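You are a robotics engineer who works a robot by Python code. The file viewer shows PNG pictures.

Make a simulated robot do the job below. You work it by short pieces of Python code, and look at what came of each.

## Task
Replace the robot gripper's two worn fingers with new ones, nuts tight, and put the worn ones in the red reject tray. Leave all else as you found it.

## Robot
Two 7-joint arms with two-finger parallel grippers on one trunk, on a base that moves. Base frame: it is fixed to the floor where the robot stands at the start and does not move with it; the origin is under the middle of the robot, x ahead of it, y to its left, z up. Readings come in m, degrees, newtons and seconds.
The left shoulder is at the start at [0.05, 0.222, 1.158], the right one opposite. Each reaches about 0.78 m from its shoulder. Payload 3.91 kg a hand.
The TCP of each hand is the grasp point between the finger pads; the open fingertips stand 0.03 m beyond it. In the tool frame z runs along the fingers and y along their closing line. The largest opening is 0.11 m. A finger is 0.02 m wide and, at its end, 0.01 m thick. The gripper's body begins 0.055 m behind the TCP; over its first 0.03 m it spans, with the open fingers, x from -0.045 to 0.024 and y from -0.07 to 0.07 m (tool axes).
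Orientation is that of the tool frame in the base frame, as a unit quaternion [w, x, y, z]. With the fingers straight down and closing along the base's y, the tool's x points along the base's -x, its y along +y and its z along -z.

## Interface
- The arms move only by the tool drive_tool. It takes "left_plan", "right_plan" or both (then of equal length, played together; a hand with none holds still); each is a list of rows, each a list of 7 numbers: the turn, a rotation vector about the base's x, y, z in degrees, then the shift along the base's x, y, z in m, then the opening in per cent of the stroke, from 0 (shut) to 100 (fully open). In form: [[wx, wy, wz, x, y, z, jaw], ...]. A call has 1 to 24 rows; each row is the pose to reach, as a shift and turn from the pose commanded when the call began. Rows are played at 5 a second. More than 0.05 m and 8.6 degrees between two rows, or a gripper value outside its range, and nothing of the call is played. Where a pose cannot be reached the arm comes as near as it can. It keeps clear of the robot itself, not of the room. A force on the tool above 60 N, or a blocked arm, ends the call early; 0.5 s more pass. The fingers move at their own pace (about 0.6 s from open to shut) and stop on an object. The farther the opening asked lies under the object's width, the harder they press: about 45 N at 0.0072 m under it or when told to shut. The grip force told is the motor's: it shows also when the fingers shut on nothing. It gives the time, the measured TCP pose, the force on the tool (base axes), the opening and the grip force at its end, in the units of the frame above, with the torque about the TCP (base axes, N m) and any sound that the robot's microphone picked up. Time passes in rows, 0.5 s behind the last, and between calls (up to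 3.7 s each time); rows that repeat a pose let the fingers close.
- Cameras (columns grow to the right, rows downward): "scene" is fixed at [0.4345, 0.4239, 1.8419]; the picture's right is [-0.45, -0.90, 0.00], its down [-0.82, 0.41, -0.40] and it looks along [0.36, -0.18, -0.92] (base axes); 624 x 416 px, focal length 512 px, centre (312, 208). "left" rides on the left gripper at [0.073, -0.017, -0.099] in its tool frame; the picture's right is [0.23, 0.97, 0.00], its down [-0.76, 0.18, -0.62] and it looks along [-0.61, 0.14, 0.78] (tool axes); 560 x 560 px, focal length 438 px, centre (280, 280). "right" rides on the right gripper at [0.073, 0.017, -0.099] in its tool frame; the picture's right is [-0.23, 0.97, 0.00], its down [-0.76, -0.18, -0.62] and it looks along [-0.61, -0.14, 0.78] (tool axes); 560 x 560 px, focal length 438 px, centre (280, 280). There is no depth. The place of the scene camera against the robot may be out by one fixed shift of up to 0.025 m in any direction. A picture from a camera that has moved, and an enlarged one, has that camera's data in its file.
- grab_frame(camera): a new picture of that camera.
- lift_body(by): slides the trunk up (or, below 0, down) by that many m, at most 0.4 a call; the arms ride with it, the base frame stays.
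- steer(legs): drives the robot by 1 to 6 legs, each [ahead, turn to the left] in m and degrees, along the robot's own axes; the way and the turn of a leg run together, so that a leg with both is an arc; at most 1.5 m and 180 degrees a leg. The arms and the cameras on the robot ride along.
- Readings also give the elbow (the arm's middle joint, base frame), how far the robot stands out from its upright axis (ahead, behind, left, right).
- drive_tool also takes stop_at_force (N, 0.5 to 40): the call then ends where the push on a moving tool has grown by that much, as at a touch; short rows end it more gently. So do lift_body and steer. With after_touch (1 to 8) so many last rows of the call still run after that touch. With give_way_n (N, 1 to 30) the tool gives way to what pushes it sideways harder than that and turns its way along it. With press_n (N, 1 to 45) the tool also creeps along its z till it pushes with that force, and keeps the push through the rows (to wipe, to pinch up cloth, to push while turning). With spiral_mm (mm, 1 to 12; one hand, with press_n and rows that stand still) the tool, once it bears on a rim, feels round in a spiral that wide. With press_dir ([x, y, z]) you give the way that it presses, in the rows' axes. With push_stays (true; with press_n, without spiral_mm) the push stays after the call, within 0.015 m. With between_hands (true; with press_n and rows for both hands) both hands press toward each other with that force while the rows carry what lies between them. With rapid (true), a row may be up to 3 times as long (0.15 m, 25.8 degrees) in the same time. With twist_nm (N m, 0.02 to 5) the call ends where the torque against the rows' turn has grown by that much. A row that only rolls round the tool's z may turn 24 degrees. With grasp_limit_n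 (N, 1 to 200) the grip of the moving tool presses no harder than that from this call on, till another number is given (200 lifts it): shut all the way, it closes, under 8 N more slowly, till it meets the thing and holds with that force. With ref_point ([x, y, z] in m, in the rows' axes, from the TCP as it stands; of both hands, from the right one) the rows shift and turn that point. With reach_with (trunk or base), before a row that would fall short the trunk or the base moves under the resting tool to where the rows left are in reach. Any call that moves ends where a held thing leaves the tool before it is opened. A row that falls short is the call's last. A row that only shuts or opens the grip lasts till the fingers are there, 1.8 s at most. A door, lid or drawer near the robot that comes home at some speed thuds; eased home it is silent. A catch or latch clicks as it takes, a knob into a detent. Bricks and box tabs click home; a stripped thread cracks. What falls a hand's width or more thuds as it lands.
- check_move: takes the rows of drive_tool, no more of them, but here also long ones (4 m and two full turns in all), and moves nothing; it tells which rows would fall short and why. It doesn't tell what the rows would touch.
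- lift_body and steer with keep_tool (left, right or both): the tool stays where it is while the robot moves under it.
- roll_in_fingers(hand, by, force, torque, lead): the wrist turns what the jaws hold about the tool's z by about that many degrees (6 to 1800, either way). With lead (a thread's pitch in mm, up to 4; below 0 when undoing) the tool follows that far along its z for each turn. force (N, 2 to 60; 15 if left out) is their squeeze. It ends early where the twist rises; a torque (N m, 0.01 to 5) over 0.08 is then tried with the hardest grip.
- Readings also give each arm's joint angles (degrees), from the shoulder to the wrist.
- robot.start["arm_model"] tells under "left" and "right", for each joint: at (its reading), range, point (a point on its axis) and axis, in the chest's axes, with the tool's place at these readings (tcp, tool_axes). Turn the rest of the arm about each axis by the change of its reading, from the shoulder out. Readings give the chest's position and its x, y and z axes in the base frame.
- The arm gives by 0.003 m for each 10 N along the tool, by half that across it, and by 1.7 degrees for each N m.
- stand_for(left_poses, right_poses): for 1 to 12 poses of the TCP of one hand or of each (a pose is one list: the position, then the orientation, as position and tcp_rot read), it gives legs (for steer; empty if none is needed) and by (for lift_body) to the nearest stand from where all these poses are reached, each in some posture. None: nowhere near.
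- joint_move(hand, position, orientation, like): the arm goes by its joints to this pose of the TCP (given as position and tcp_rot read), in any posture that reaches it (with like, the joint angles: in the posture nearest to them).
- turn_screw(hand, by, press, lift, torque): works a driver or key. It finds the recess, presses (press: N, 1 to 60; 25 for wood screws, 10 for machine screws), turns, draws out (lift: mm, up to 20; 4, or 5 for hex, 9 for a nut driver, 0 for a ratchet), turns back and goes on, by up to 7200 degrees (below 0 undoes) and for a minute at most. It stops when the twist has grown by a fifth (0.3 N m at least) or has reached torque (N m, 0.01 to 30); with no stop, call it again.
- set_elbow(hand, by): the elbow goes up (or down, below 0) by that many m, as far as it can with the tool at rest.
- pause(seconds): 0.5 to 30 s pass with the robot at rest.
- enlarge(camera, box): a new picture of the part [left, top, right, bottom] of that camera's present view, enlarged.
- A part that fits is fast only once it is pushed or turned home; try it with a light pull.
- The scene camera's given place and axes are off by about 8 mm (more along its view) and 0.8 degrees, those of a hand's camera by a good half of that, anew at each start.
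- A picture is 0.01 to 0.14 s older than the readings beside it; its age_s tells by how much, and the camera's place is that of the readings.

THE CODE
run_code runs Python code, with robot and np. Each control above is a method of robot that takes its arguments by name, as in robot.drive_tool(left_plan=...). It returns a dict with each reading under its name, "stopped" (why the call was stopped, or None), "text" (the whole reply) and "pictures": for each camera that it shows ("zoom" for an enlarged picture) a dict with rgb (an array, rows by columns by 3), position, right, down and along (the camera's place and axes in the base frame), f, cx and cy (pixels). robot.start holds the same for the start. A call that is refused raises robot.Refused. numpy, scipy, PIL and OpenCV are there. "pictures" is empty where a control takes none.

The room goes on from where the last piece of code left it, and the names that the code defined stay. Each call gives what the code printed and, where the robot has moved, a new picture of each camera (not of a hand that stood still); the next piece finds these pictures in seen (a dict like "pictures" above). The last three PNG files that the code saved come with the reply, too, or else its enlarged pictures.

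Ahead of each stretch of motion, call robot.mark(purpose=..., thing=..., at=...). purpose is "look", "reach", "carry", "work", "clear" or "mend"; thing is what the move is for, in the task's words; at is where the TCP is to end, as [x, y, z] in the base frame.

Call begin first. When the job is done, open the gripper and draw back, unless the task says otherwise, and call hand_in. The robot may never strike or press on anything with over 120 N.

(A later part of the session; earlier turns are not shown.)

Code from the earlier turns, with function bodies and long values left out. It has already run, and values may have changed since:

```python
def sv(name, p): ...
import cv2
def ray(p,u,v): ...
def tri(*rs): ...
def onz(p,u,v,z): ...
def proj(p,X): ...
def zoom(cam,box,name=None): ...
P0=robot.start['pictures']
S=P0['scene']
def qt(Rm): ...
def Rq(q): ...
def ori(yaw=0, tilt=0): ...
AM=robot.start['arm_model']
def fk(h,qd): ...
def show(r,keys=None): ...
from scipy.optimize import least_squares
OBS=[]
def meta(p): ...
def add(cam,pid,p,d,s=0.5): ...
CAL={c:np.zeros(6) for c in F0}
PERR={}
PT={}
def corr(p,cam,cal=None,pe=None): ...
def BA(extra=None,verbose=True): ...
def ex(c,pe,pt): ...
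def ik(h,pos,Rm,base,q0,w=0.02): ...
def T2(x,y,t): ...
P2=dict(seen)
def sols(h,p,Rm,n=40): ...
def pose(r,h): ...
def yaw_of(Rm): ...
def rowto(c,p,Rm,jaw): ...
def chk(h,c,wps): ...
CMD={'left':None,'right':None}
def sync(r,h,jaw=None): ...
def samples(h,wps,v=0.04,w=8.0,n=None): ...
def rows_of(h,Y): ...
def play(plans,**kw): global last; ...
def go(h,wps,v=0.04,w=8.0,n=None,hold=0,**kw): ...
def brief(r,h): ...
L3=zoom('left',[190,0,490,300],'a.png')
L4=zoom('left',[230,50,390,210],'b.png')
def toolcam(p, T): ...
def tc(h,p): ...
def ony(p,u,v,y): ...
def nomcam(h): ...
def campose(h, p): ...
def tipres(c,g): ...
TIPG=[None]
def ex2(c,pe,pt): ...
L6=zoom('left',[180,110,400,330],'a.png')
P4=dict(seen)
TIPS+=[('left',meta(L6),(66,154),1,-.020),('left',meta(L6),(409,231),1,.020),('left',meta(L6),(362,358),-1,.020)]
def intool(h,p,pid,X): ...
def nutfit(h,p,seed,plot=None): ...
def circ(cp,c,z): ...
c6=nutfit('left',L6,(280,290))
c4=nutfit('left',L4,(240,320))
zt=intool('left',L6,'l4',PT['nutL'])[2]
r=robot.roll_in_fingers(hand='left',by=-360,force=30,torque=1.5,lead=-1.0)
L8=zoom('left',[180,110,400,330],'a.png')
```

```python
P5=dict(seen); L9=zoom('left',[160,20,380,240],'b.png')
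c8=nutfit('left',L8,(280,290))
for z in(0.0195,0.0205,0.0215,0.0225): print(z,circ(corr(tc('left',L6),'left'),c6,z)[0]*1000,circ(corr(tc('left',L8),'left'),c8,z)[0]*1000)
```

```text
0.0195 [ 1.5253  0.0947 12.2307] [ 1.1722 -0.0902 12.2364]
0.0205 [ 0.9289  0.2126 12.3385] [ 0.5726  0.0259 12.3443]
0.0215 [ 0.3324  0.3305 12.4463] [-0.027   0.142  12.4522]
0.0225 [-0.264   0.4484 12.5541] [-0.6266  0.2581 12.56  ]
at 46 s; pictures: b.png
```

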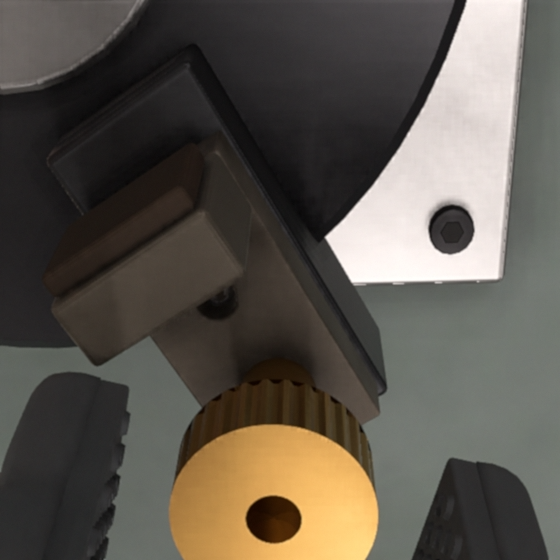

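```python
add('left','l5',L9,dict(wLubf=(236,277),wLubn=(95,364),wLuff=(203,210),wLufn=(52,303),holeNL=(451,230),cornNL=(502,281),wLhf=(378,415)))
add('left','l5',P5['left'],dict(screwFL=(105,105)),0.7); add('left','l4',P4['left'],dict(screwFL=(416.5,194)),0.7); add('left','l3',L3,dict(screwFL=(389,258)))
BA(ex2); print(PERR['l5'],PERR['l4'])
for pid,p,c in(('l4',L6,c6),('l5',L8,c8)):
    cw=corr(p,'left',CAL['left'],PERR[pid])
    for z in(0.992,0.993,0.994): print(pid,z,circ(cw,c,z)[0]*1000)
for k in('nutL','wLubf','wLubn','wLufn','wLuff','wLhf','wLhn'): print(k,PT[k],intool('left',L8,'l5',PT[k]),intool('left',L6,'l4',PT[k]))
```

```text
cost 14452.273733148186 n 164
{'scene': array([ 0.0067,  0.0104,  0.0186, -0.0026,  0.0085,  0.0096]), 'left': array([ 0.0063,  0.0005,  0.0084, -0.0022, -0.0149, -0.0137]), 'right': array([ 0.0025, -0.0001,  0.004 ,  0.0041,  0.0004,  0.0068])}
big s holeFL [-0.7639  2.0686]
big l0 nutL [-2.4393  0.2123]
big l0 cen [ 2.5271 -1.7151]
big l0 screwN [-2.076   1.9512]
big r1 holeNL [0.5112 2.3105]
big l1 cornFL [2.0374 0.1021]
big r2 holeNL [1.4606 2.4576]
big r2 nutL [-2.2031  3.6838]
big l3 holeNL [12.3456 -2.5843]
big l3 holeFL [ 1.2541 -2.7621]
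big l3 cornNL [12.7357 -1.7107]
big l3 screwN [3.388  1.5401]
big l3 cornNR [-1.1176  3.2278]
big l3 nutL [10.7028 -0.6292]
big l3 wLubf [-51.5481   5.822 ]
big l3 wLubn [40.121  -2.5961]
big l3 wLuff [-57.1131   4.2606]
big l3 wLufn [38.1527 -2.2952]
big l3 wLhf [-20.916    0.6391]
big l3 wLhn [4.4759 2.548 ]
big l3 nutR [ 0.2331 -2.5567]
big r2 wLubf [-15.688  -27.5552]
big r2 wLubn [16.4207 18.0388]
big r2 wLufn [15.9012 19.4835]
big r2 wLuff [-16.8849 -27.4745]
big l4 nutL [-11.4625  -1.4354]
big l4 screwN [-5.2946 -3.8294]
big l4 wLhf [-36.0953  -6.0539]
big l4 wLhn [-3.6831 -2.1849]
big l4 wLubn [24.7587  5.6332]
big l4 wLufn [20.922   5.0911]
big l4 cornNR [ 0.6218 -2.8071]
big l4 holeNL [12.9074  0.1945]
big l4 holeFL [-0.557   3.6864]
big l4 cornNL [14.4459 -1.1028]
big l4 cornFL [-1.644   3.1394]
big l5 wLubf [-37.7693  10.6895]
big l5 wLubn [44.5803 -8.1443]
big l5 wLuff [-38.8762  10.5793]
big l5 wLufn [38.8056 -8.5471]
big l5 holeNL [22.686  -0.2918]
big l5 cornNL [22.6999  1.8917]
big l5 wLhf [-51.3485  -5.1266]
big l5 screwFL [-7.0303 -0.0573]
big l4 screwFL [-9.2716  0.6572]
big l3 screwFL [ 0.6792 -4.1531]
[-0.0023  0.0039 -0.0111 -0.008  -0.0122 -0.0166] [ 0.0046 -0.0018  0.0069 -0.0062  0.0198  0.0144]
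l4 0.992 [642.5998 274.5403  13.3281]
l4 0.993 [642.7377 275.1529  13.219 ]
l4 0.994 [642.8756 275.7655  13.11  ]
l5 0.992 [640.5722 278.8098  11.3201]
l5 0.993 [640.4271 278.2171  11.2122]
l5 0.994 [640.282  277.6244  11.1043]
nutL [0.6417 0.2781 0.9968] [ 0.0057 -0.0016  0.0074] [-0.0023 -0.0006  0.0256]
wLubf [0.6475 0.2575 0.978 ] [ 0.0228 -0.0142  0.0263] [-0.0196  0.0121  0.0444]
wLubn [0.6489 0.257  0.9956] [ 0.0227 -0.0159  0.0087] [-0.0199  0.0132  0.0268]
wLufn [0.6521 0.2505 0.996 ] [ 0.0277 -0.0213  0.0083] [-0.025   0.0183  0.0262]
wLuff [0.6497 0.2501 0.978 ] [ 0.0289 -0.0189  0.0264] [-0.0259  0.0165  0.0444]
wLhf [0.6388 0.2882 0.9454] [-0.0028  0.0053  0.0586] [ 0.007  -0.0055  0.0769]
wLhn [0.6251 0.2797 0.954 ] [0.0101 0.0149 0.05  ] [-0.0056 -0.0159  0.0688]
at 46 s; pictures: none, as the robot has not moved
```

```python
OBS[:]=[o for o in OBS if not(o[1]=='l5' and o[3].startswith('wL')) and not (o[1]=='r2' and o[3]=='wLubf')]
add('left','l5',L9,dict(wLubn=(236,277),wLubf=(95,364),wLufn=(203,210),wLuff=(52,303),wLhn=(378,415)))
BA(ex2); print(PERR['l5'],PERR['l4'])
for pid,p,c in(('l4',L6,c6),('l5',L8,c8)):
    cw=corr(p,'left',CAL['left'],PERR[pid])
    for z in(0.992,0.993,0.994): print(pid,z,circ(cw,c,z)[0]*1000)
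for k in('nutL','wLubf','wLubn','wLufn','wLuff','wLhf','wLhn'): print(k,PT[k],intool('left',L8,'l5',PT[k]),intool('left',L6,'l4',PT[k]))
```

```text
cost 51.86417478920071 n 163
{'scene': array([ 0.0066,  0.0123,  0.0053, -0.0018,  0.0036,  0.0081]), 'left': array([ 0.0031,  0.0003,  0.0069, -0.0027,  0.0063, -0.0062]), 'right': array([ 0.0018, -0.    ,  0.0029,  0.0047,  0.0048,  0.0063])}
big r2 wLubn [2.0696 0.137 ]
big r2 wLuff [-2.1908 -0.9682]
big l4 wLufn [-2.0774 -0.5419]
big l5 wLubn [ 2.465  -0.8074]
[-0.0009  0.0008 -0.0002  0.0006 -0.0009  0.0006] [ 0.001  -0.0008 -0.0006 -0.     -0.0013 -0.0009]
l4 0.992 [641.29   281.8805  12.5002]
l4 0.993 [641.3891 282.4841  12.3922]
l4 0.994 [641.4883 283.0877  12.2841]
l5 0.992 [641.3428 283.3311  12.6607]
l5 0.993 [641.2448 282.7215  12.5523]
l5 0.994 [641.1467 282.1119  12.444 ]
nutL [0.6415 0.2822 0.9922] [-0.0002 -0.0001  0.0232] [0.0003 0.0005 0.0219]
wLubf [0.6611 0.2654 0.9817] [ 0.009  -0.0243  0.0336] [-0.0088  0.0247  0.0323]
wLubn [0.6422 0.2566 0.9821] [ 0.0236 -0.0096  0.0332] [-0.0234  0.01    0.032 ]
wLufn [0.6454 0.2491 0.9818] [ 0.0297 -0.0151  0.0335] [-0.0295  0.0155  0.0323]
wLuff [0.6645 0.2577 0.9816] [ 0.0151 -0.0301  0.0337] [-0.0149  0.0305  0.0324]
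wLhf [0.6465 0.2964 0.9573] [-0.0151 -0.      0.0581] [0.0155 0.0005 0.0567]
wLhn [0.6273 0.2876 0.9583] [-0.0002  0.015   0.0571] [ 0.0006 -0.0145  0.0558]
at 46 s; pictures: none, as the robot has not moved
```

```python
r=robot.roll_in_fingers(hand='left',by=-1800,force=20,lead=-1.0); last=r; brief(r,'left')
L8=zoom('left',[180,110,400,330],'a.png'); print(campose('left',L8)[0])
try:
    c8=nutfit('left',L8,(280,290))
    for z in(0.0205,0.0215,0.0225): print(z,circ(corr(tc('left',L8),'left'),c8,z)[0]*1000)
except Exception as e: print(e)
```

```text
left t 112.3 p [0.6422 0.2824 1.0186] yaw 100.30 z [-0.0128  0.0003 -0.9999] F [-0.4, -0.8, 1.1] T [-0.02, 0.01, 0.0] open 0.0378 0.0 q [75.1, -16.6, -61.8, 72.0, 64.8, -115.3, 147.0] chest [0.2421, 0.1873, 1.158] stop None
    stops so far: 1
    fingers rolled: -930.0
    strokes: 6
[0.6413 0.2831 1.0183]
0.0205 [ 1.0236 -0.0645 12.4331]
0.0215 [ 0.427   0.0486 12.542 ]
0.0225 [-0.1697  0.1617 12.651 ]
at 112 s; pictures: scene, left, a.png
```

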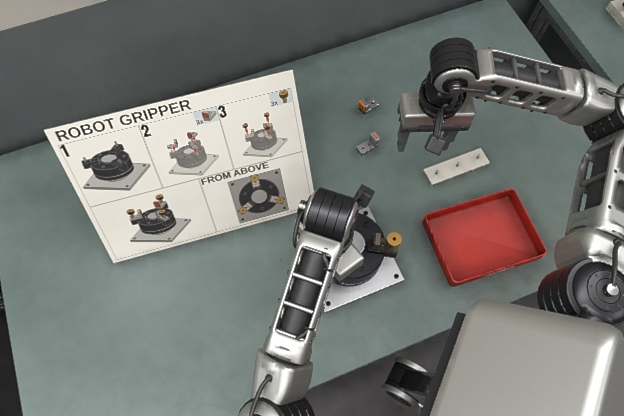

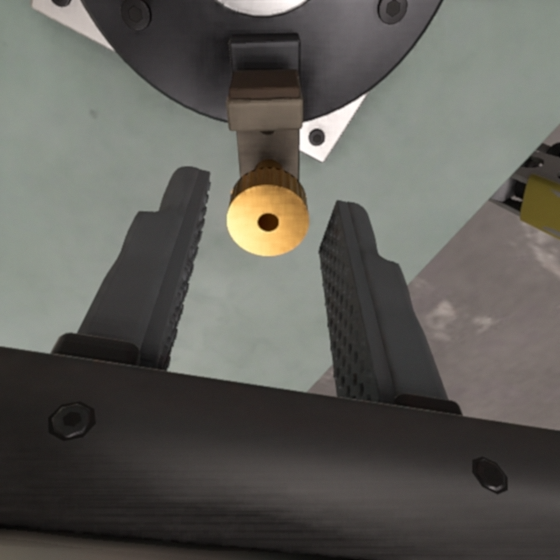

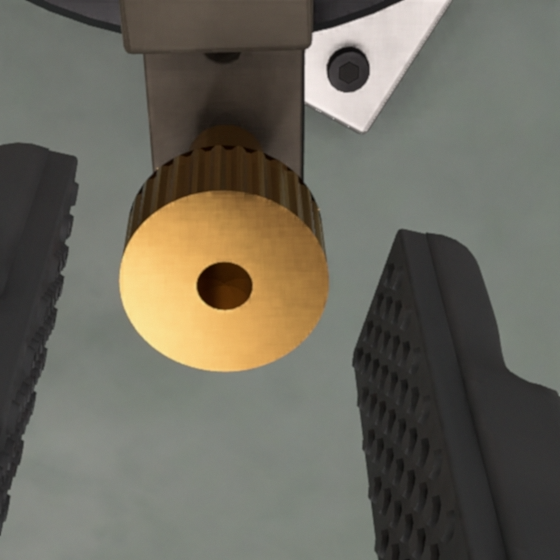

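```python
r=robot.set_elbow(hand='left',by=0.09); last=r; brief(r,'left'); print(r['left_elbow'])
CMD['left']=dict(p=np.array([0.641,0.2813,1.0191]),R=ori(100),yaw=100,jaw=34.5)
rows=[[0,0,-a,0,0,0,34.5] for a in (14,36,59,82,105,128,151,174,197,219,235,240)]
r=robot.drive_tool(left_plan=rows); last=r; brief(r,'left'); print(r['left_elbow'])
CMD['left'].update(R=ori(-140),yaw=-140)
def nutcheck(h='left',name='a.png'):
    p=zoom(h,[180,110,400,330],name); print('cam pose',campose(h,p)[0],campose(h,p)[1][:,2])
    try:
        c=nutfit(h,p,(280,290)); f=[circ(corr(tc(h,p),h),c,z)[0] for z in(0.02,0.023)]
        t=(0.0125-f[0][2])/(f[1][2]-f[0][2]); print('nut top in tool (mm): z %.2f'%((0.02+0.003*t)*1000),'xy',(f[0]+t*(f[1]-f[0]))[:2]*1000,'| at z=22:',(f[0]+2/3*(f[1]-f[0]))*1000)
    except Exception as e: print(e)
    return p
p=nutcheck()
```

```text
left t 113.6 p [0.6423 0.2823 1.019 ] yaw 100.30 z [-0.0128  0.0003 -0.9999] F [0.1, -0.9, 0.2] T [0.02, 0.01, 0.02] open 0.0378 0.1 q [93.9, -11.1, -84.8, 72.0, 92.9, -95.9, 151.0] chest [0.241, 0.1863, 1.1587] stop None
    stops so far: 1
[0.448, 0.489, 1.1822]
left t 116.4 p [0.6404 0.2815 1.0178] yaw -139.87 z [ 0.0098 -0.0092 -0.9999] F [-0.8, 0.0, 0.0] T [-0.02, -0.03, 0.01] open 0.0378 0.0 q [91.9, -10.6, -82.5, 73.5, 89.7, -96.5, -88.4] chest [0.241, 0.1862, 1.1583] stop None
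    left joints allow a turn about the tool's z of: [80.0, -260.0]
    stops so far: 1
[0.4468, 0.4937, 1.1705]
cam pose [0.6415 0.2807 1.0185] [ 0.0085 -0.0126 -0.9999]
nut top in tool (mm): z 23.28 xy [-1.5469 -0.2841] | at z=22: [-0.7728 -0.4215 12.3624]
at 116 s; pictures: scene, left, a.png
```

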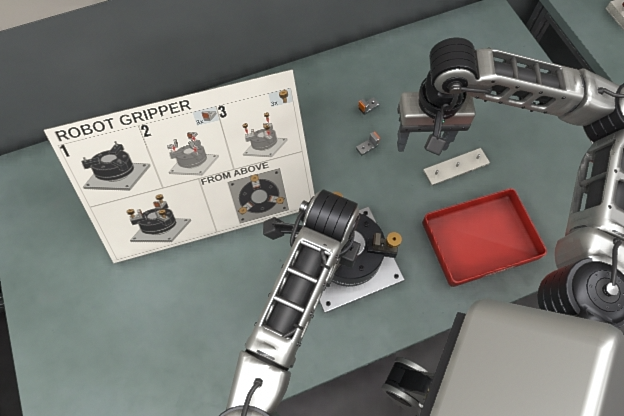

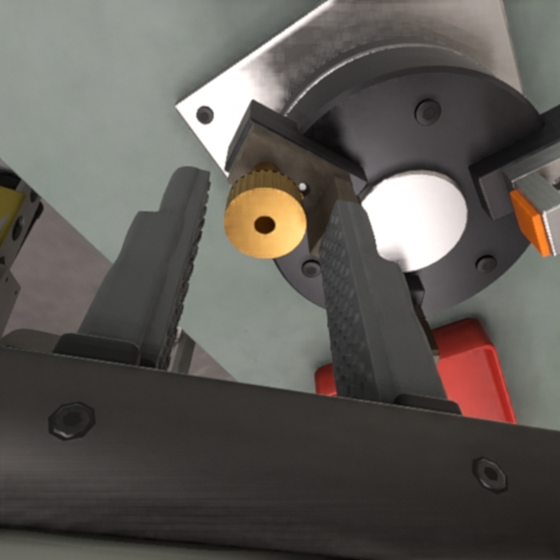

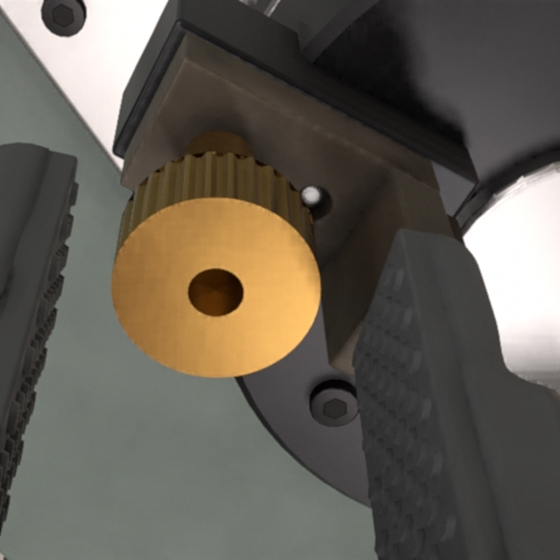

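```python
def tiltfix(zmeas):
    z=np.array(zmeas)/np.linalg.norm(zmeas); return np.degrees(np.cross(z,[0,0,-1.0]))
w=tiltfix([0.009,-0.0105,-1])
r=robot.drive_tool(left_plan=[[w[0],w[1],0,-0.0006,-0.0003,-0.0006,34.5]]); last=r; brief(r,'left')
r=robot.roll_in_fingers(hand='left',by=-1800,force=20,lead=-1.0); last=r; brief(r,'left'); print(r['left_elbow'])
p=nutcheck()
```

```text
left t 117.0 p [0.6401 0.2814 1.0179] yaw -139.87 z [ 0.0012  0.0026 -1.    ] F [0.8, -0.5, 0.6] T [-0.03, -0.02, 0.0] open 0.0378 0.0 q [92.1, -11.2, -82.7, 72.7, 89.8, -97.3, -88.5] chest [0.241, 0.1863, 1.1583] stop None
    left joints allow a turn about the tool's z of: [80.0, -260.0]
    stops so far: 1
left t 148.6 p [0.6411 0.2822 1.025 ] yaw 99.82 z [-0.0015  0.0013 -1.    ] F [-0.7, 0.5, -0.7] T [-0.01, -0.01, -0.02] open 0.0242 17.2 q [80.5, -14.2, -67.6, 72.8, 73.0, -110.4, 149.3] chest [0.241, 0.1863, 1.1582] stop it has come off its thread and is still held
    stops so far: 1
    fingers rolled: -480.0
    strokes: 5
    stopped: it has come off its thread and is still held
[0.4495, 0.4763, 1.1199]
cam pose [0.6395 0.2812 1.0233] [-0.0014  0.0017 -1.    ]
nut top in tool (mm): z 21.44 xy [-0.128  -0.0438] | at z=22: [-0.4681  0.0195 12.5614]
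at 149 s; pictures: scene, left, a.png
```

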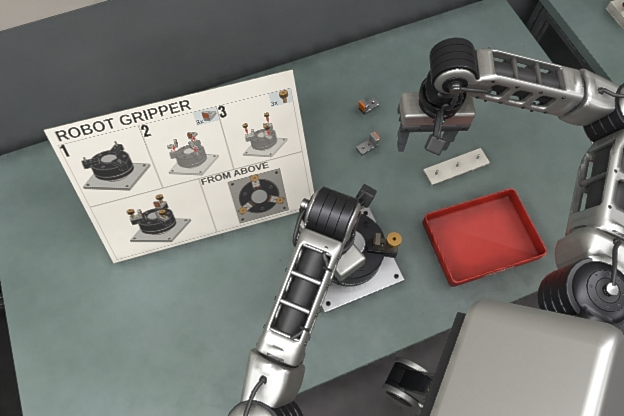

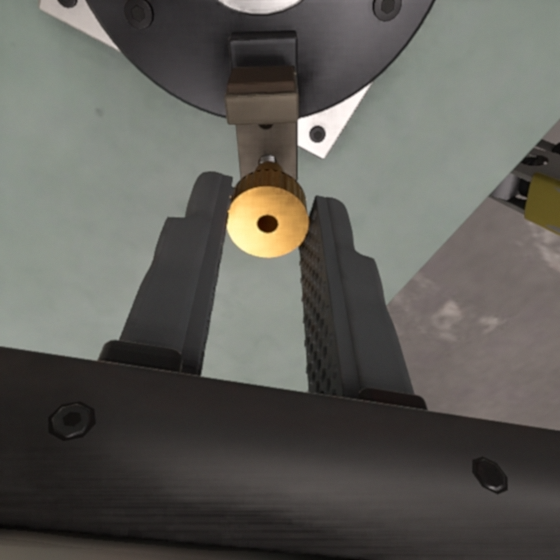

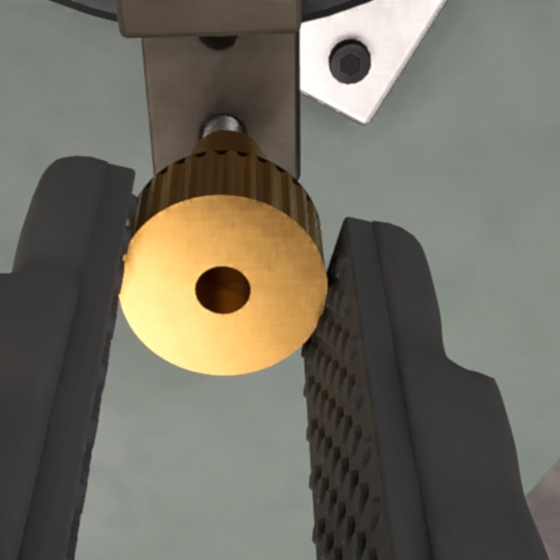

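```python
NUTREF_L=dict(p=np.array([0.6405,0.2817,1.024]),pic=p,full=seen['left'])
CMD['left']=dict(p=NUTREF_L['p'].copy(),R=ori(99.8),yaw=99.8,jaw=0)
robot.mark(purpose='carry',thing='nut of the left worn finger',at=[0.56,0.52,1.07])
r=go('left',[([0.6405,0.2817,1.045],99.8,0)],v=0.008,stop_at_force=15); brief(r,'left')
if not r['stopped']:
    r=go('left',[([0.632,0.31,1.065],92,0),([0.56,0.52,1.07],45,0)]); brief(r,'left'); print(r['left_elbow'])
    uL=np.array([np.cos(np.radians(115)),np.sin(np.radians(115))]); gL=np.array([0.6413,0.2825])-0.023*uL; print(gL)
    robot.mark(purpose='reach',thing='left worn finger',at=[gL[0],gL[1],0.983])
    r=go('right',[([0.68,0.2,1.06],-55,45),([gL[0],gL[1],1.03],-65,40)]); brief(r,'right')
    R6=zoom('right',[160,60,400,300],'a.png')
```

```text
left t 150.1 p [0.6418 0.2827 1.0446] yaw 99.82 z [-0.0015  0.0013 -1.    ] F [-0.6, -0.6, -0.8] T [0.0, -0.02, 0.02] open 0.0236 42.9 q [87.5, -13.2, -71.7, 71.7, 81.5, -107.2, 150.4] chest [0.2413, 0.1863, 1.1588] stop None
    left joints allow a turn about the tool's z of: [320.0, -20.0]
    stops so far: 1
left t 152.1 p [0.5614 0.519  1.069 ] yaw 45.03 z [-0.0023  0.0055 -1.    ] F [1.1, 0.0, -0.2] T [0.02, -0.03, -0.02] open 0.0236 43.0 q [97.5, 30.3, -81.7, 94.9, 97.4, -101.6, 78.1] chest [0.2425, 0.1868, 1.1626] stop None
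    left joints allow a turn about the tool's z of: [250.0, -90.0]
    stops so far: 1
[0.312, 0.6547, 1.2023]
[0.651  0.2617]
right t 154.1 p [0.6511 0.2629 1.0326] yaw -65.25 z [-0.0022 -0.0034 -1.    ] F [-0.1, -0.3, 0.4] T [0.01, -0.01, 0.04] open 0.0448 0.0 q [94.7, 45.2, -83.3, 115.2, -82.5, 97.8, -11.4] chest [0.2416, 0.1863, 1.1604] stop None
    right joints allow a turn about the tool's z of: [180.0, -160.0]
    stops so far: 1
at 154 s; pictures: scene, right, left, a.png
```

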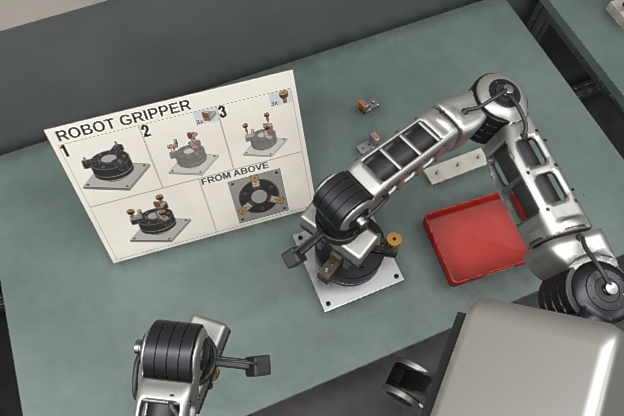

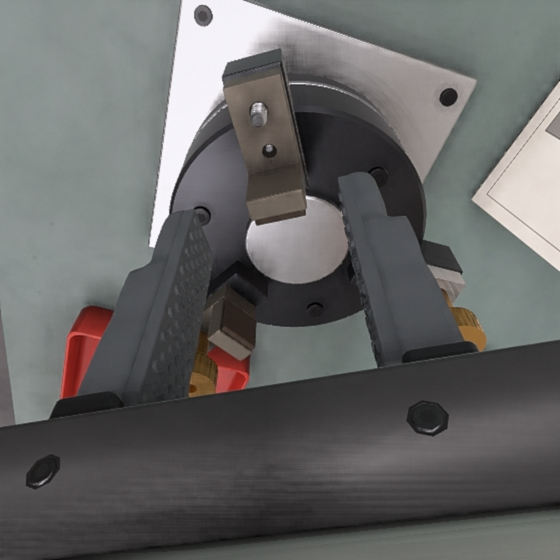

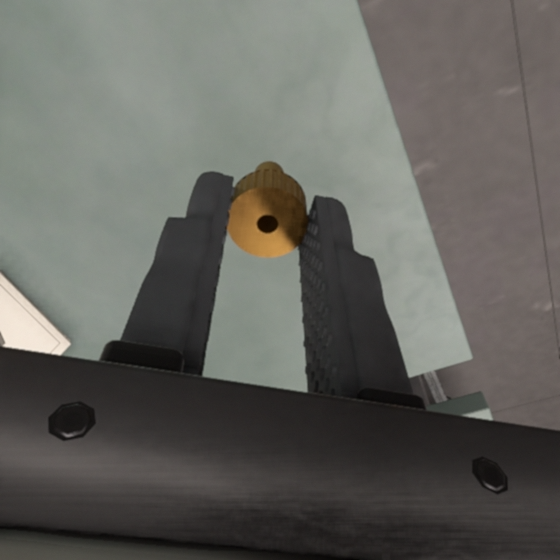

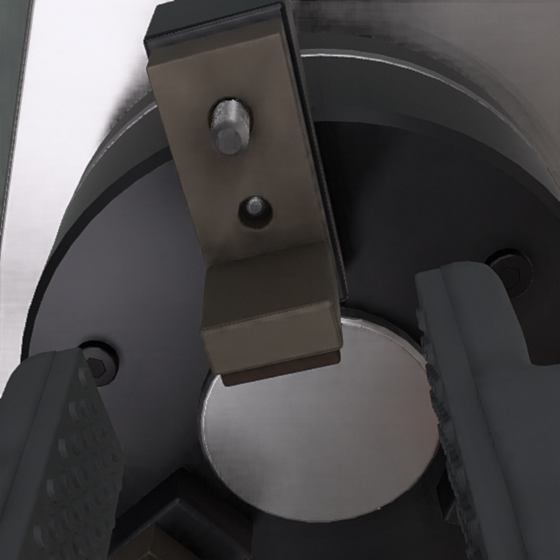

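```python
P6=dict(seen); R7=zoom('right',[205,50,325,170],'a.png'); R8=zoom('right',[220,130,340,250],'b.png')
print(campose('right',R6))
```

```text
(array([0.6492, 0.2636, 1.0313]), array([[-0.4189,  0.908 , -0.0028],
       [ 0.908 ,  0.4189, -0.0022],
       [-0.0008, -0.0035, -1.    ]]))
at 154 s; pictures: a.png, b.png
```

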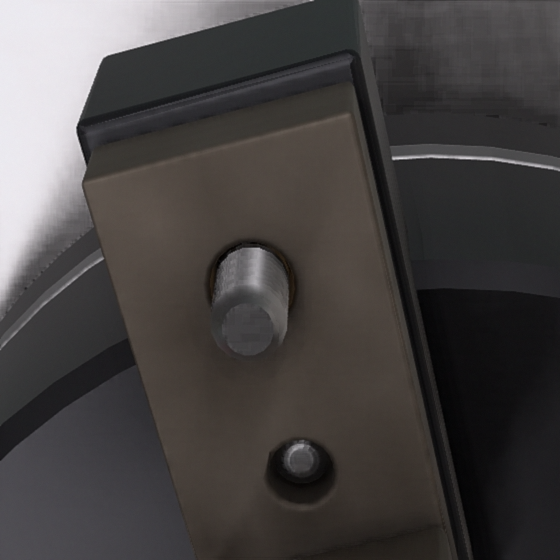

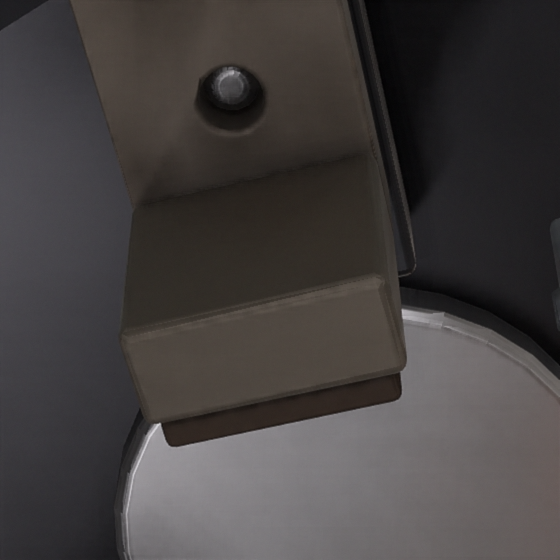

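```python
add('right','r6',R7,dict(wLhf=(353,111),wLhn=(83,183),dowL=(301,475),studLtop=(247,330),studLhole=(251,284)))
add('right','r6',R8,dict(wLubf=(385,280),wLubn=(122,338),wLuff=(407,369),wLufn=(146,423)))
add('right','r6',P6['right'],dict(holeNL=(203,15),holeFL=(449,97),cornFL=(477,80),screwN=(201,215),screwFR=(315,310),cornNR=(149,246)),0.7)
TIPS+=[('right',meta(R6),(82,347),1,-.0222),('right',meta(R6),(415,273),1,.0222),('right',meta(R6),(126,460),-1,-.0222)]
BA(ex2); print(PERR['r6'],TIPG)
for k in('nutL','dowL','wLubf','wLubn','wLufn','wLuff','wLhf','wLhn'): print(k,PT[k],intool('right',R7,'r6',PT[k]))
zp=intool('right',R7,'r6',PT['dowL'])[2]
ct=corr(tc('right',R7),'right')
for n,uv in dict(hf=(353,111),hn=(83,183),dow=(301,475),stud=(251,284),sl=(206,284),sr=(296,284),dl=(265,475),dr=(337,475)).items(): print(n,onz(ct,*uv,zp))
for dz in(0.006,0.008,0.010,0.012): print(dz,onz(ct,247,330,zp-dz))
ct=corr(tc('right',R8),'right')
for n,uv in dict(bl=(133,208),br=(377,150)).items(): print(n,onz(ct,*uv,zp))
```

```text
cost 63.426621008128876 n 176
{'scene': array([ 0.0069,  0.0128,  0.0052, -0.0013,  0.0031,  0.0081]), 'left': array([ 0.003 ,  0.0004,  0.0069, -0.0023,  0.0064, -0.0061]), 'right': array([ 0.0018, -0.0002,  0.0029,  0.0033,  0.0051,  0.0064])}
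big r2 wLubn [ 2.0395 -0.0394]
big r2 wLuff [-2.167  -0.9356]
big l4 wLufn [-2.3726 -0.4167]
big l5 wLubn [ 2.8396 -0.951 ]
[ 0.0011 -0.0001 -0.0008 -0.0028 -0.0013  0.0016] [array([0.0097, 0.001 , 0.028 ])]
nutL [0.6413 0.2822 0.9925] [ 0.0212 -0.0002  0.0382]
dowL [0.6479 0.2678 0.9586] [ 0.0055 -0.0001  0.0721]
wLubf [0.661  0.2655 0.982 ] [-0.0022  0.0106  0.0487]
wLubn [0.642  0.2567 0.9824] [-0.0022 -0.0103  0.0484]
wLufn [0.6451 0.2491 0.982 ] [-0.0104 -0.0107  0.0488]
wLuff [0.6645 0.2578 0.9816] [-0.0107  0.0106  0.0491]
wLhf [0.6464 0.2972 0.9598] [0.0327 0.0108 0.0708]
wLhn [0.6271 0.2876 0.9586] [ 0.0322 -0.0107  0.072 ]
hf [0.0324 0.0109 0.0721]
hn [ 0.0322 -0.0108  0.0721]
dow [ 0.0053 -0.      0.0721]
stud [ 0.0217 -0.0001  0.0721]
sl [ 0.0226 -0.0036  0.0721]
sr [0.0209 0.0034 0.0721]
dl [ 0.0061 -0.003   0.0721]
dr [0.0046 0.0029 0.0721]
0.006 [ 0.0201 -0.0006  0.0661]
0.008 [ 0.0208 -0.0004  0.0641]
0.01 [ 0.0214 -0.0002  0.0621]
0.012 [0.022  0.0001 0.0601]
bl [-0.0021 -0.0108  0.0721]
br [-0.0018  0.0112  0.0721]
at 154 s; pictures: none, as the robot has not moved
```

```python
robot.mark(purpose='reach',thing='left worn finger',at=[gL[0],gL[1],0.983])
Y=samples('right',[([gL[0],gL[1],0.983],-65,30)],v=0.014)
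Y=np.vstack([Y,np.r_[gL,0.983,-65,0]])
r=play({'right':Y}); brief(r,'right')
SEAT_L=dict(p=np.r_[gL,0.983],yaw=-65)
RS1=zoom('right',[200,90,340,230],'a.png'); RS2=zoom('right',[210,170,350,310],'b.png'); print(campose('right',RS1))
```

```text
right t 156.0 p [0.652  0.2624 0.9827] yaw -65.25 z [-0.0066 -0.0029 -1.    ] F [-1.0, -0.3, -0.2] T [-0.02, 0.02, 0.02] open 0.0216 45.6 q [89.2, 46.0, -86.3, 116.3, -88.8, 93.1, -11.7] chest [0.2415, 0.1863, 1.1604] stop None
    right joints allow a turn about the tool's z of: [180.0, -160.0]
    stops so far: 1
(array([0.652 , 0.2621, 0.9835]), array([[-0.4187,  0.9081, -0.006 ],
       [ 0.9081,  0.4187, -0.0028],
       [-0.    , -0.0067, -1.    ]]))
at 156 s; pictures: scene, right, a.png, b.png
```

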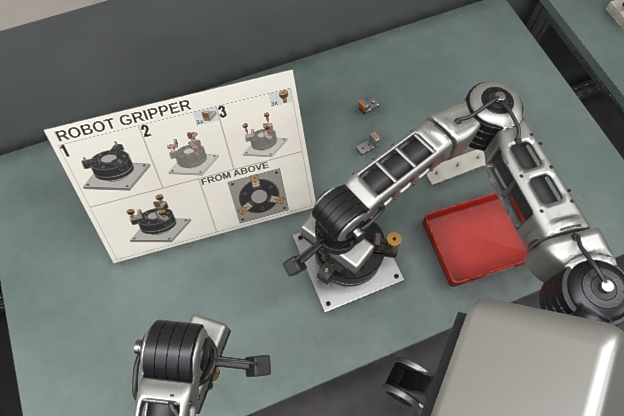

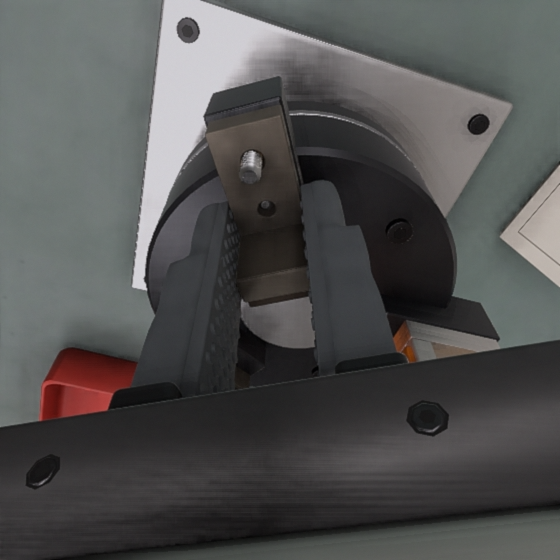

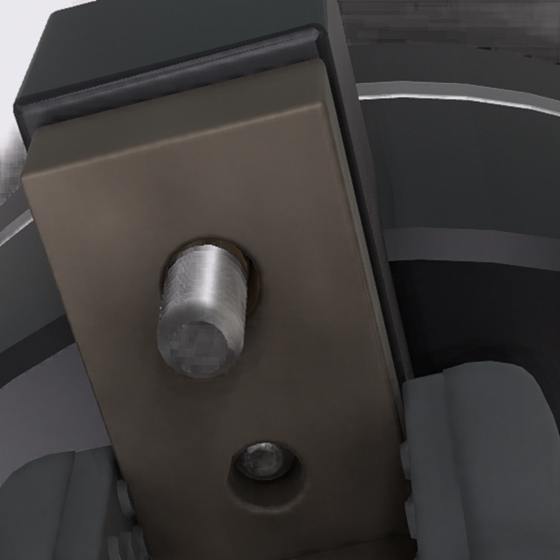

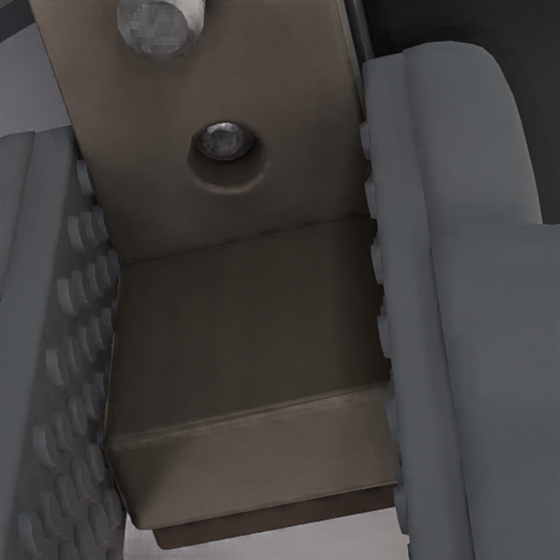

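```python
RSfull=seen['right']
robot.mark(purpose='carry',thing='left worn finger',at=[0.6,-0.08,0.888])
r=go('right',[([gL[0],gL[1],1.008],-65,0)],v=0.007,stop_at_force=15); brief(r,'right')
RU1=zoom('right',[200,60,340,200],'a.png'); RU2=zoom('right',[200,90,340,230]); RU3=zoom('right',[210,170,350,310]); RUfull=seen['right']
def chk2(h,wps,**kw):
    Y=samples(h,wps,**kw); idx=np.unique(np.linspace(0,len(Y)-1,min(24,len(Y))).round().astype(int))
    print(len(Y),robot.check_move(**{h+'_plan':rows_of(h,Y[idx])})['text'].split('\n')[0][:500])
W1=[([0.648,0.235,1.05],-72,0),([0.635,0.11,1.045],-100,0),([0.605,-0.06,0.96],-140,0),([0.6,-0.08,0.905],-150,0)]
chk2('right',W1+[([0.6,-0.08,0.885],-150,0)])
chk2('right',W1+[([0.6,-0.08,0.885],-150,0),([0.62,-0.07,0.96],-160,40),([0.8,-0.03,0.97],-215,40),([0.962,0.01,0.935],-259,40),([0.962,0.01,0.883],-259,40)])
```

```text
right t 157.6 p [0.6525 0.2611 1.0089] yaw -65.35 z [-0.0049 -0.004  -1.    ] F [0.2, -0.4, -0.4] T [0.01, 0.0, 0.04] open 0.0214 45.0 q [91.8, 45.9, -84.2, 115.9, -85.5, 95.9, -11.6] chest [0.2416, 0.1863, 1.1604] stop None
    right joints allow a turn about the tool's z of: [180.0, -160.0]
    stops so far: 1
13 every row is in reach
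29 right hand would fall short: row 8 (row 8: joint 4 at its end (1 is at the shoulder); short by 0.048 m and 10.0 degrees; another posture of the arm reaches the last pose; with reach_with the robot looks for a place from which the rows are in reach)
at 158 s; pictures: scene, right, a.png
```

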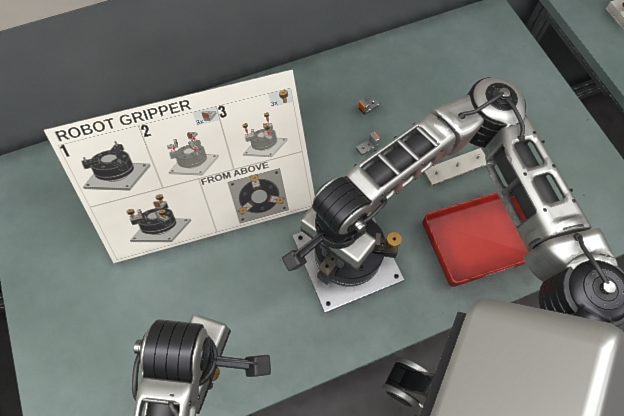

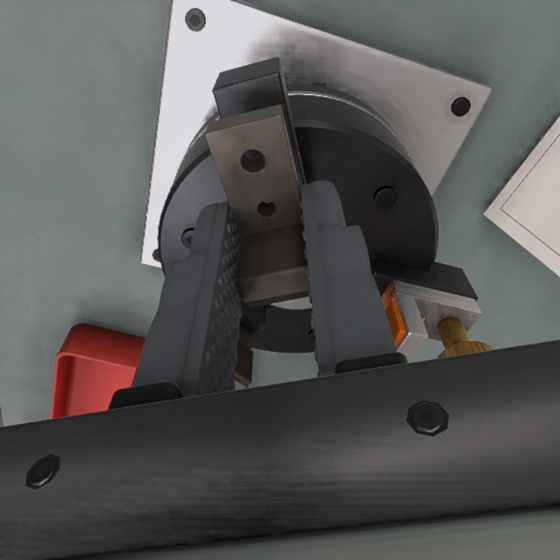

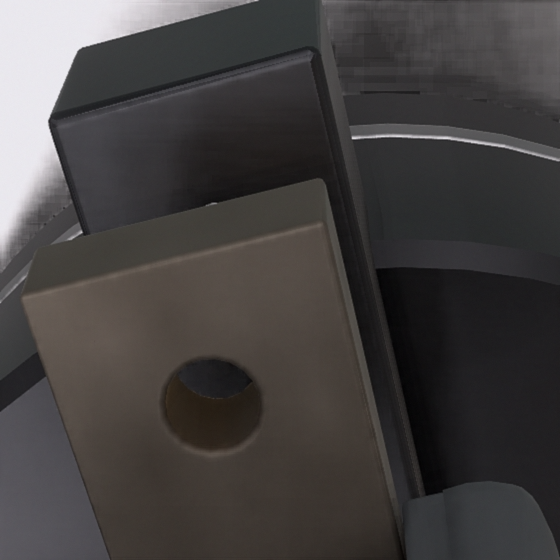

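```python
for e in (130,136,140,144):
    qd=list(AM['right']['at']); qd[3]=e; _,_,pts=fk('right',qd); print(e,np.linalg.norm(pts[5]-pts[1]))
c2=corr(P2['right'],'right',CAL['right'],PERR['r2']); c0=corr(P0['right'],'right',CAL['right'],PERR['r0']); Sc=corr(S,'scene')
print('rim FL',tri(ray(c2,226,182),ray(c0,402,325),ray(Sc,423,219)))
print('rim NL',tri(ray(c2,189,6),ray(c0,413,224),ray(Sc,451,286)))
print('rim FR',tri(ray(c2,33,208),ray(c0,242,333),ray(Sc,514,189)))
W1=[([0.652,0.235,1.05],-72,0),([0.665,0.11,1.045],-98,0),([0.64,-0.06,0.97],-130,0),([0.602,-0.1,0.925],-140,0),([0.598,-0.102,0.90],-140,0)]
W2=[([0.6,-0.102,0.925],-140,33),([0.66,-0.09,0.965],-160,38),([0.8,-0.03,0.97],-215,40),([0.962,0.01,0.935],-259,40)]
chk2('right',W1+[([0.598,-0.102,0.885],-140,0)],v=0.022,w=5)
chk2('right',W1+[([0.598,-0.102,0.885],-140,0)]+W2+[([0.962,0.01,0.883],-259,40)])
```

```text
130 0.2839184350215274
136 0.2566673629129042
140 0.23810722674137824
144 0.21925986958270346
rim FL (array([0.6693, 0.0458, 0.886 ]), [0.0024, 0.0018, 0.0042])
rim NL (array([0.5297, 0.0692, 0.8776]), [0.0007, 0.0042, 0.0035])
rim FR (array([ 0.6389, -0.1516,  0.884 ]), [0.001, 0.0002, 0.001])
23 every row is in reach
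31 every row is in reach
at 158 s; pictures: scene
```

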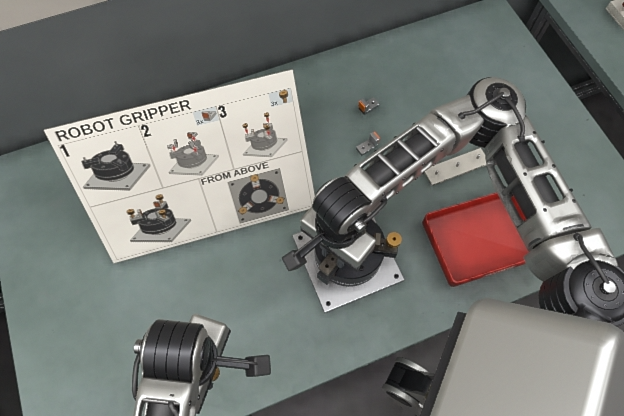

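```python
robot.mark(purpose='carry',thing='left worn finger',at=[0.598,-0.102,0.887])
r=go('right',W1,v=0.033,w=7); brief(r,'right')
if not r['stopped']:
    r=go('right',[([0.598,-0.102,0.882],-140,0)],v=0.004,stop_at_force=4); brief(r,'right')
```

```text
right t 163.5 p [ 0.5988 -0.1026  0.9002] yaw -140.12 z [-0.0031 -0.0032 -1.    ] F [-0.9, 0.0, -0.3] T [0.0, -0.01, -0.02] open 0.0214 45.2 q [85.0, 132.3, -101.8, 139.5, -99.7, 77.6, 0.7] chest [0.2414, 0.1873, 1.144] stop None
    right joints allow a turn about the tool's z of: [170.0, -170.0]
    stops so far: 1
right t 165.1 p [ 0.5995 -0.1042  0.8904] yaw -140.12 z [-0.0019 -0.0007 -1.    ] F [-0.1, 0.0, 0.2] T [0.0, -0.03, -0.01] open 0.0214 45.6 q [84.4, 131.6, -104.0, 139.0, -101.5, 75.5, 1.2] chest [0.2416, 0.1875, 1.1439] stop stopped in row 6 (right hand): the force on the tool changed by as much as was asked; the commanded pose now lies on the row's line, as far along as the tool got
    right joints allow a turn about the tool's z of: [170.0, -170.0]
    stops so far: 1
    stopped in row 6 (right hand): the force on the tool changed by as much as was asked; the commanded pose now lies on the row's line, as far along as the tool got
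at 165 s; pictures: scene, right
```

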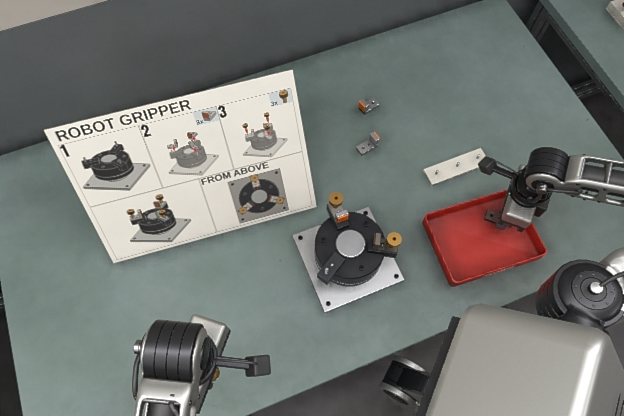

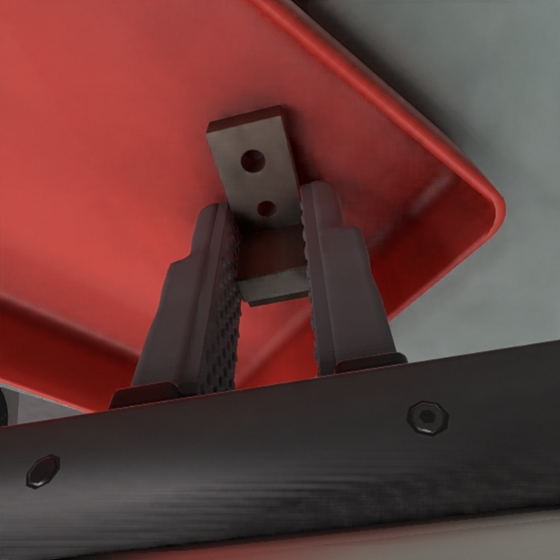

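```python
CMD['right']=dict(p=np.array([0.598,-0.102,0.890]),R=ori(-140),yaw=-140,jaw=0)
robot.mark(purpose='clear',thing='left worn finger',at=[0.6,-0.102,0.925])
r=play({'right':np.array([[0.598,-0.102,0.890,-140,31]])}); brief(r,'right')
robot.mark(purpose='reach',thing='new finger (far one)',at=[0.965,0.0107,0.885])
r=go('right',[([0.6,-0.102,0.93],-140,31),([0.66,-0.09,0.965],-160,36),([0.8,-0.03,0.97],-215,40),([0.965,0.0107,0.932],-260,40)],v=0.04,w=8); brief(r,'right')
P7=dict(seen); R9=zoom('right',[205,50,325,170],'a.png'); R10=zoom('right',[220,130,340,250],'b.png'); print(campose('right',R9))
```

```text
right t 165.6 p [ 0.5995 -0.1042  0.8904] yaw -140.12 z [-0.0019 -0.0007 -1.    ] F [0.5, -0.7, -0.5] T [0.01, 0.01, -0.04] open 0.0345 0.1 q [84.4, 131.6, -104.0, 139.0, -101.5, 75.5, 1.2] chest [0.2416, 0.1874, 1.1439] stop None
    right joints allow a turn about the tool's z of: [170.0, -170.0]
    stops so far: 1
right t 169.7 p [0.9643 0.0102 0.9324] yaw 100.23 z [-0.0003  0.0028 -1.    ] F [0.7, -0.2, 0.9] T [-0.03, -0.01, -0.01] open 0.0434 0.2 q [84.2, 54.8, -83.0, 41.7, -93.7, 89.0, 99.4] chest [0.2426, 0.1862, 1.1448] stop None
    right joints allow a turn about the tool's z of: [70.0, -270.0]
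    stops so far: 1
(array([0.9646, 0.0098, 0.9325]), array([[ 0.175 , -0.9846, -0.0007],
       [-0.9846, -0.175 ,  0.0036],
       [-0.0037,  0.0001, -1.    ]]))
at 170 s; pictures: scene, right, a.png, b.png
```

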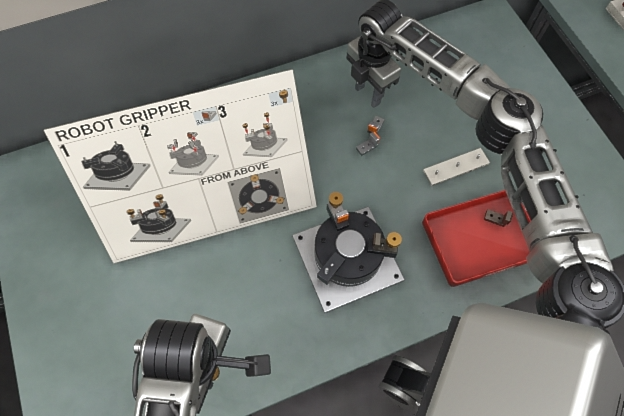

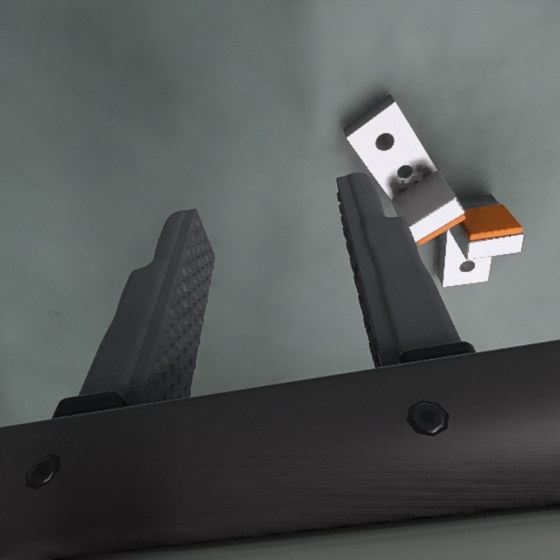

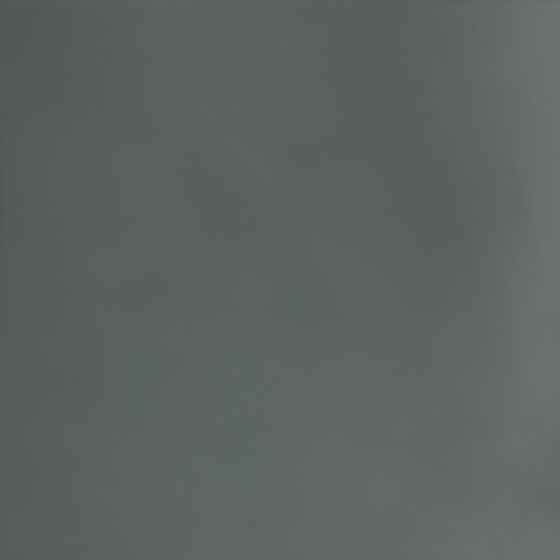

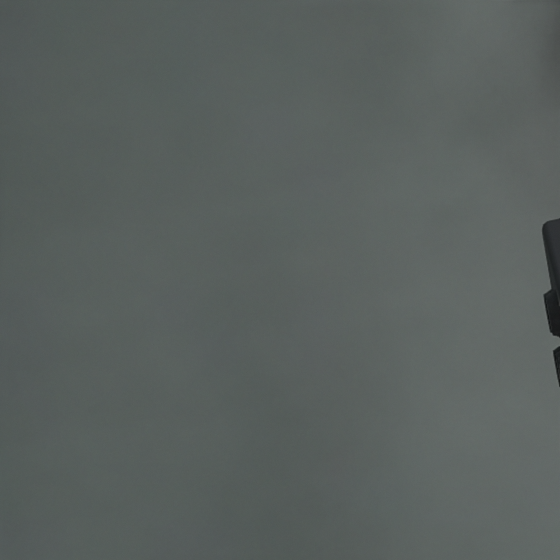

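```python
print(last['text'])
S4=zoom('scene',[335,85,405,165],'a.png'); R9=zoom('right',[330,80,470,220],'b.png'); R10=zoom('right',[400,170,540,310],'c.png')
```

```text
t: 169.7
left_position: [0.5604, 0.5201, 1.0705]
left_tcp_rot: [0.001, -0.383, 0.924, 0.003]
left_ft_force: [-0.9, -0.6, -1.0]
left_ft_torque: [-0.01, 0.0, 0.0]
left_opening: 0.0236
left_gripper_force: 43.0
left_joint angles: [100.9, 29.8, -83.0, 93.5, 100.1, -101.9, 77.7]
left_elbow: [0.3142, 0.6529, 1.1972]
right_position: [0.9643, 0.0102, 0.9324]
right_tcp_rot: [-0.001, 0.767, -0.641, -0.001]
right_ft_force: [0.7, -0.2, 0.9]
right_ft_torque: [-0.03, -0.01, -0.01]
right_opening: 0.0434
right_gripper_force: 0.2
right_joint angles: [84.2, 54.8, -83.0, 41.7, -93.7, 89.0, 99.4]
right_elbow: [0.6891, -0.0682, 1.128]
right joints allow a turn about the tool's z of: [70.0, -270.0]
trunk travel left (down, up): [-0.385, 0.097]
robot x, y, heading: [0.2414, 0.1846, 32.6]
stands out: [0.574, 0.293, 0.416, 0.627]
chest position: [0.2426, 0.1862, 1.1448]
chest axes: [[0.8412, 0.5407, -0.0001], [-0.5407, 0.8412, 0.0001], [0.0001, 0.0, 1.0]]
stops so far: 1
at 170 s; pictures: a.png, b.png, c.png
```

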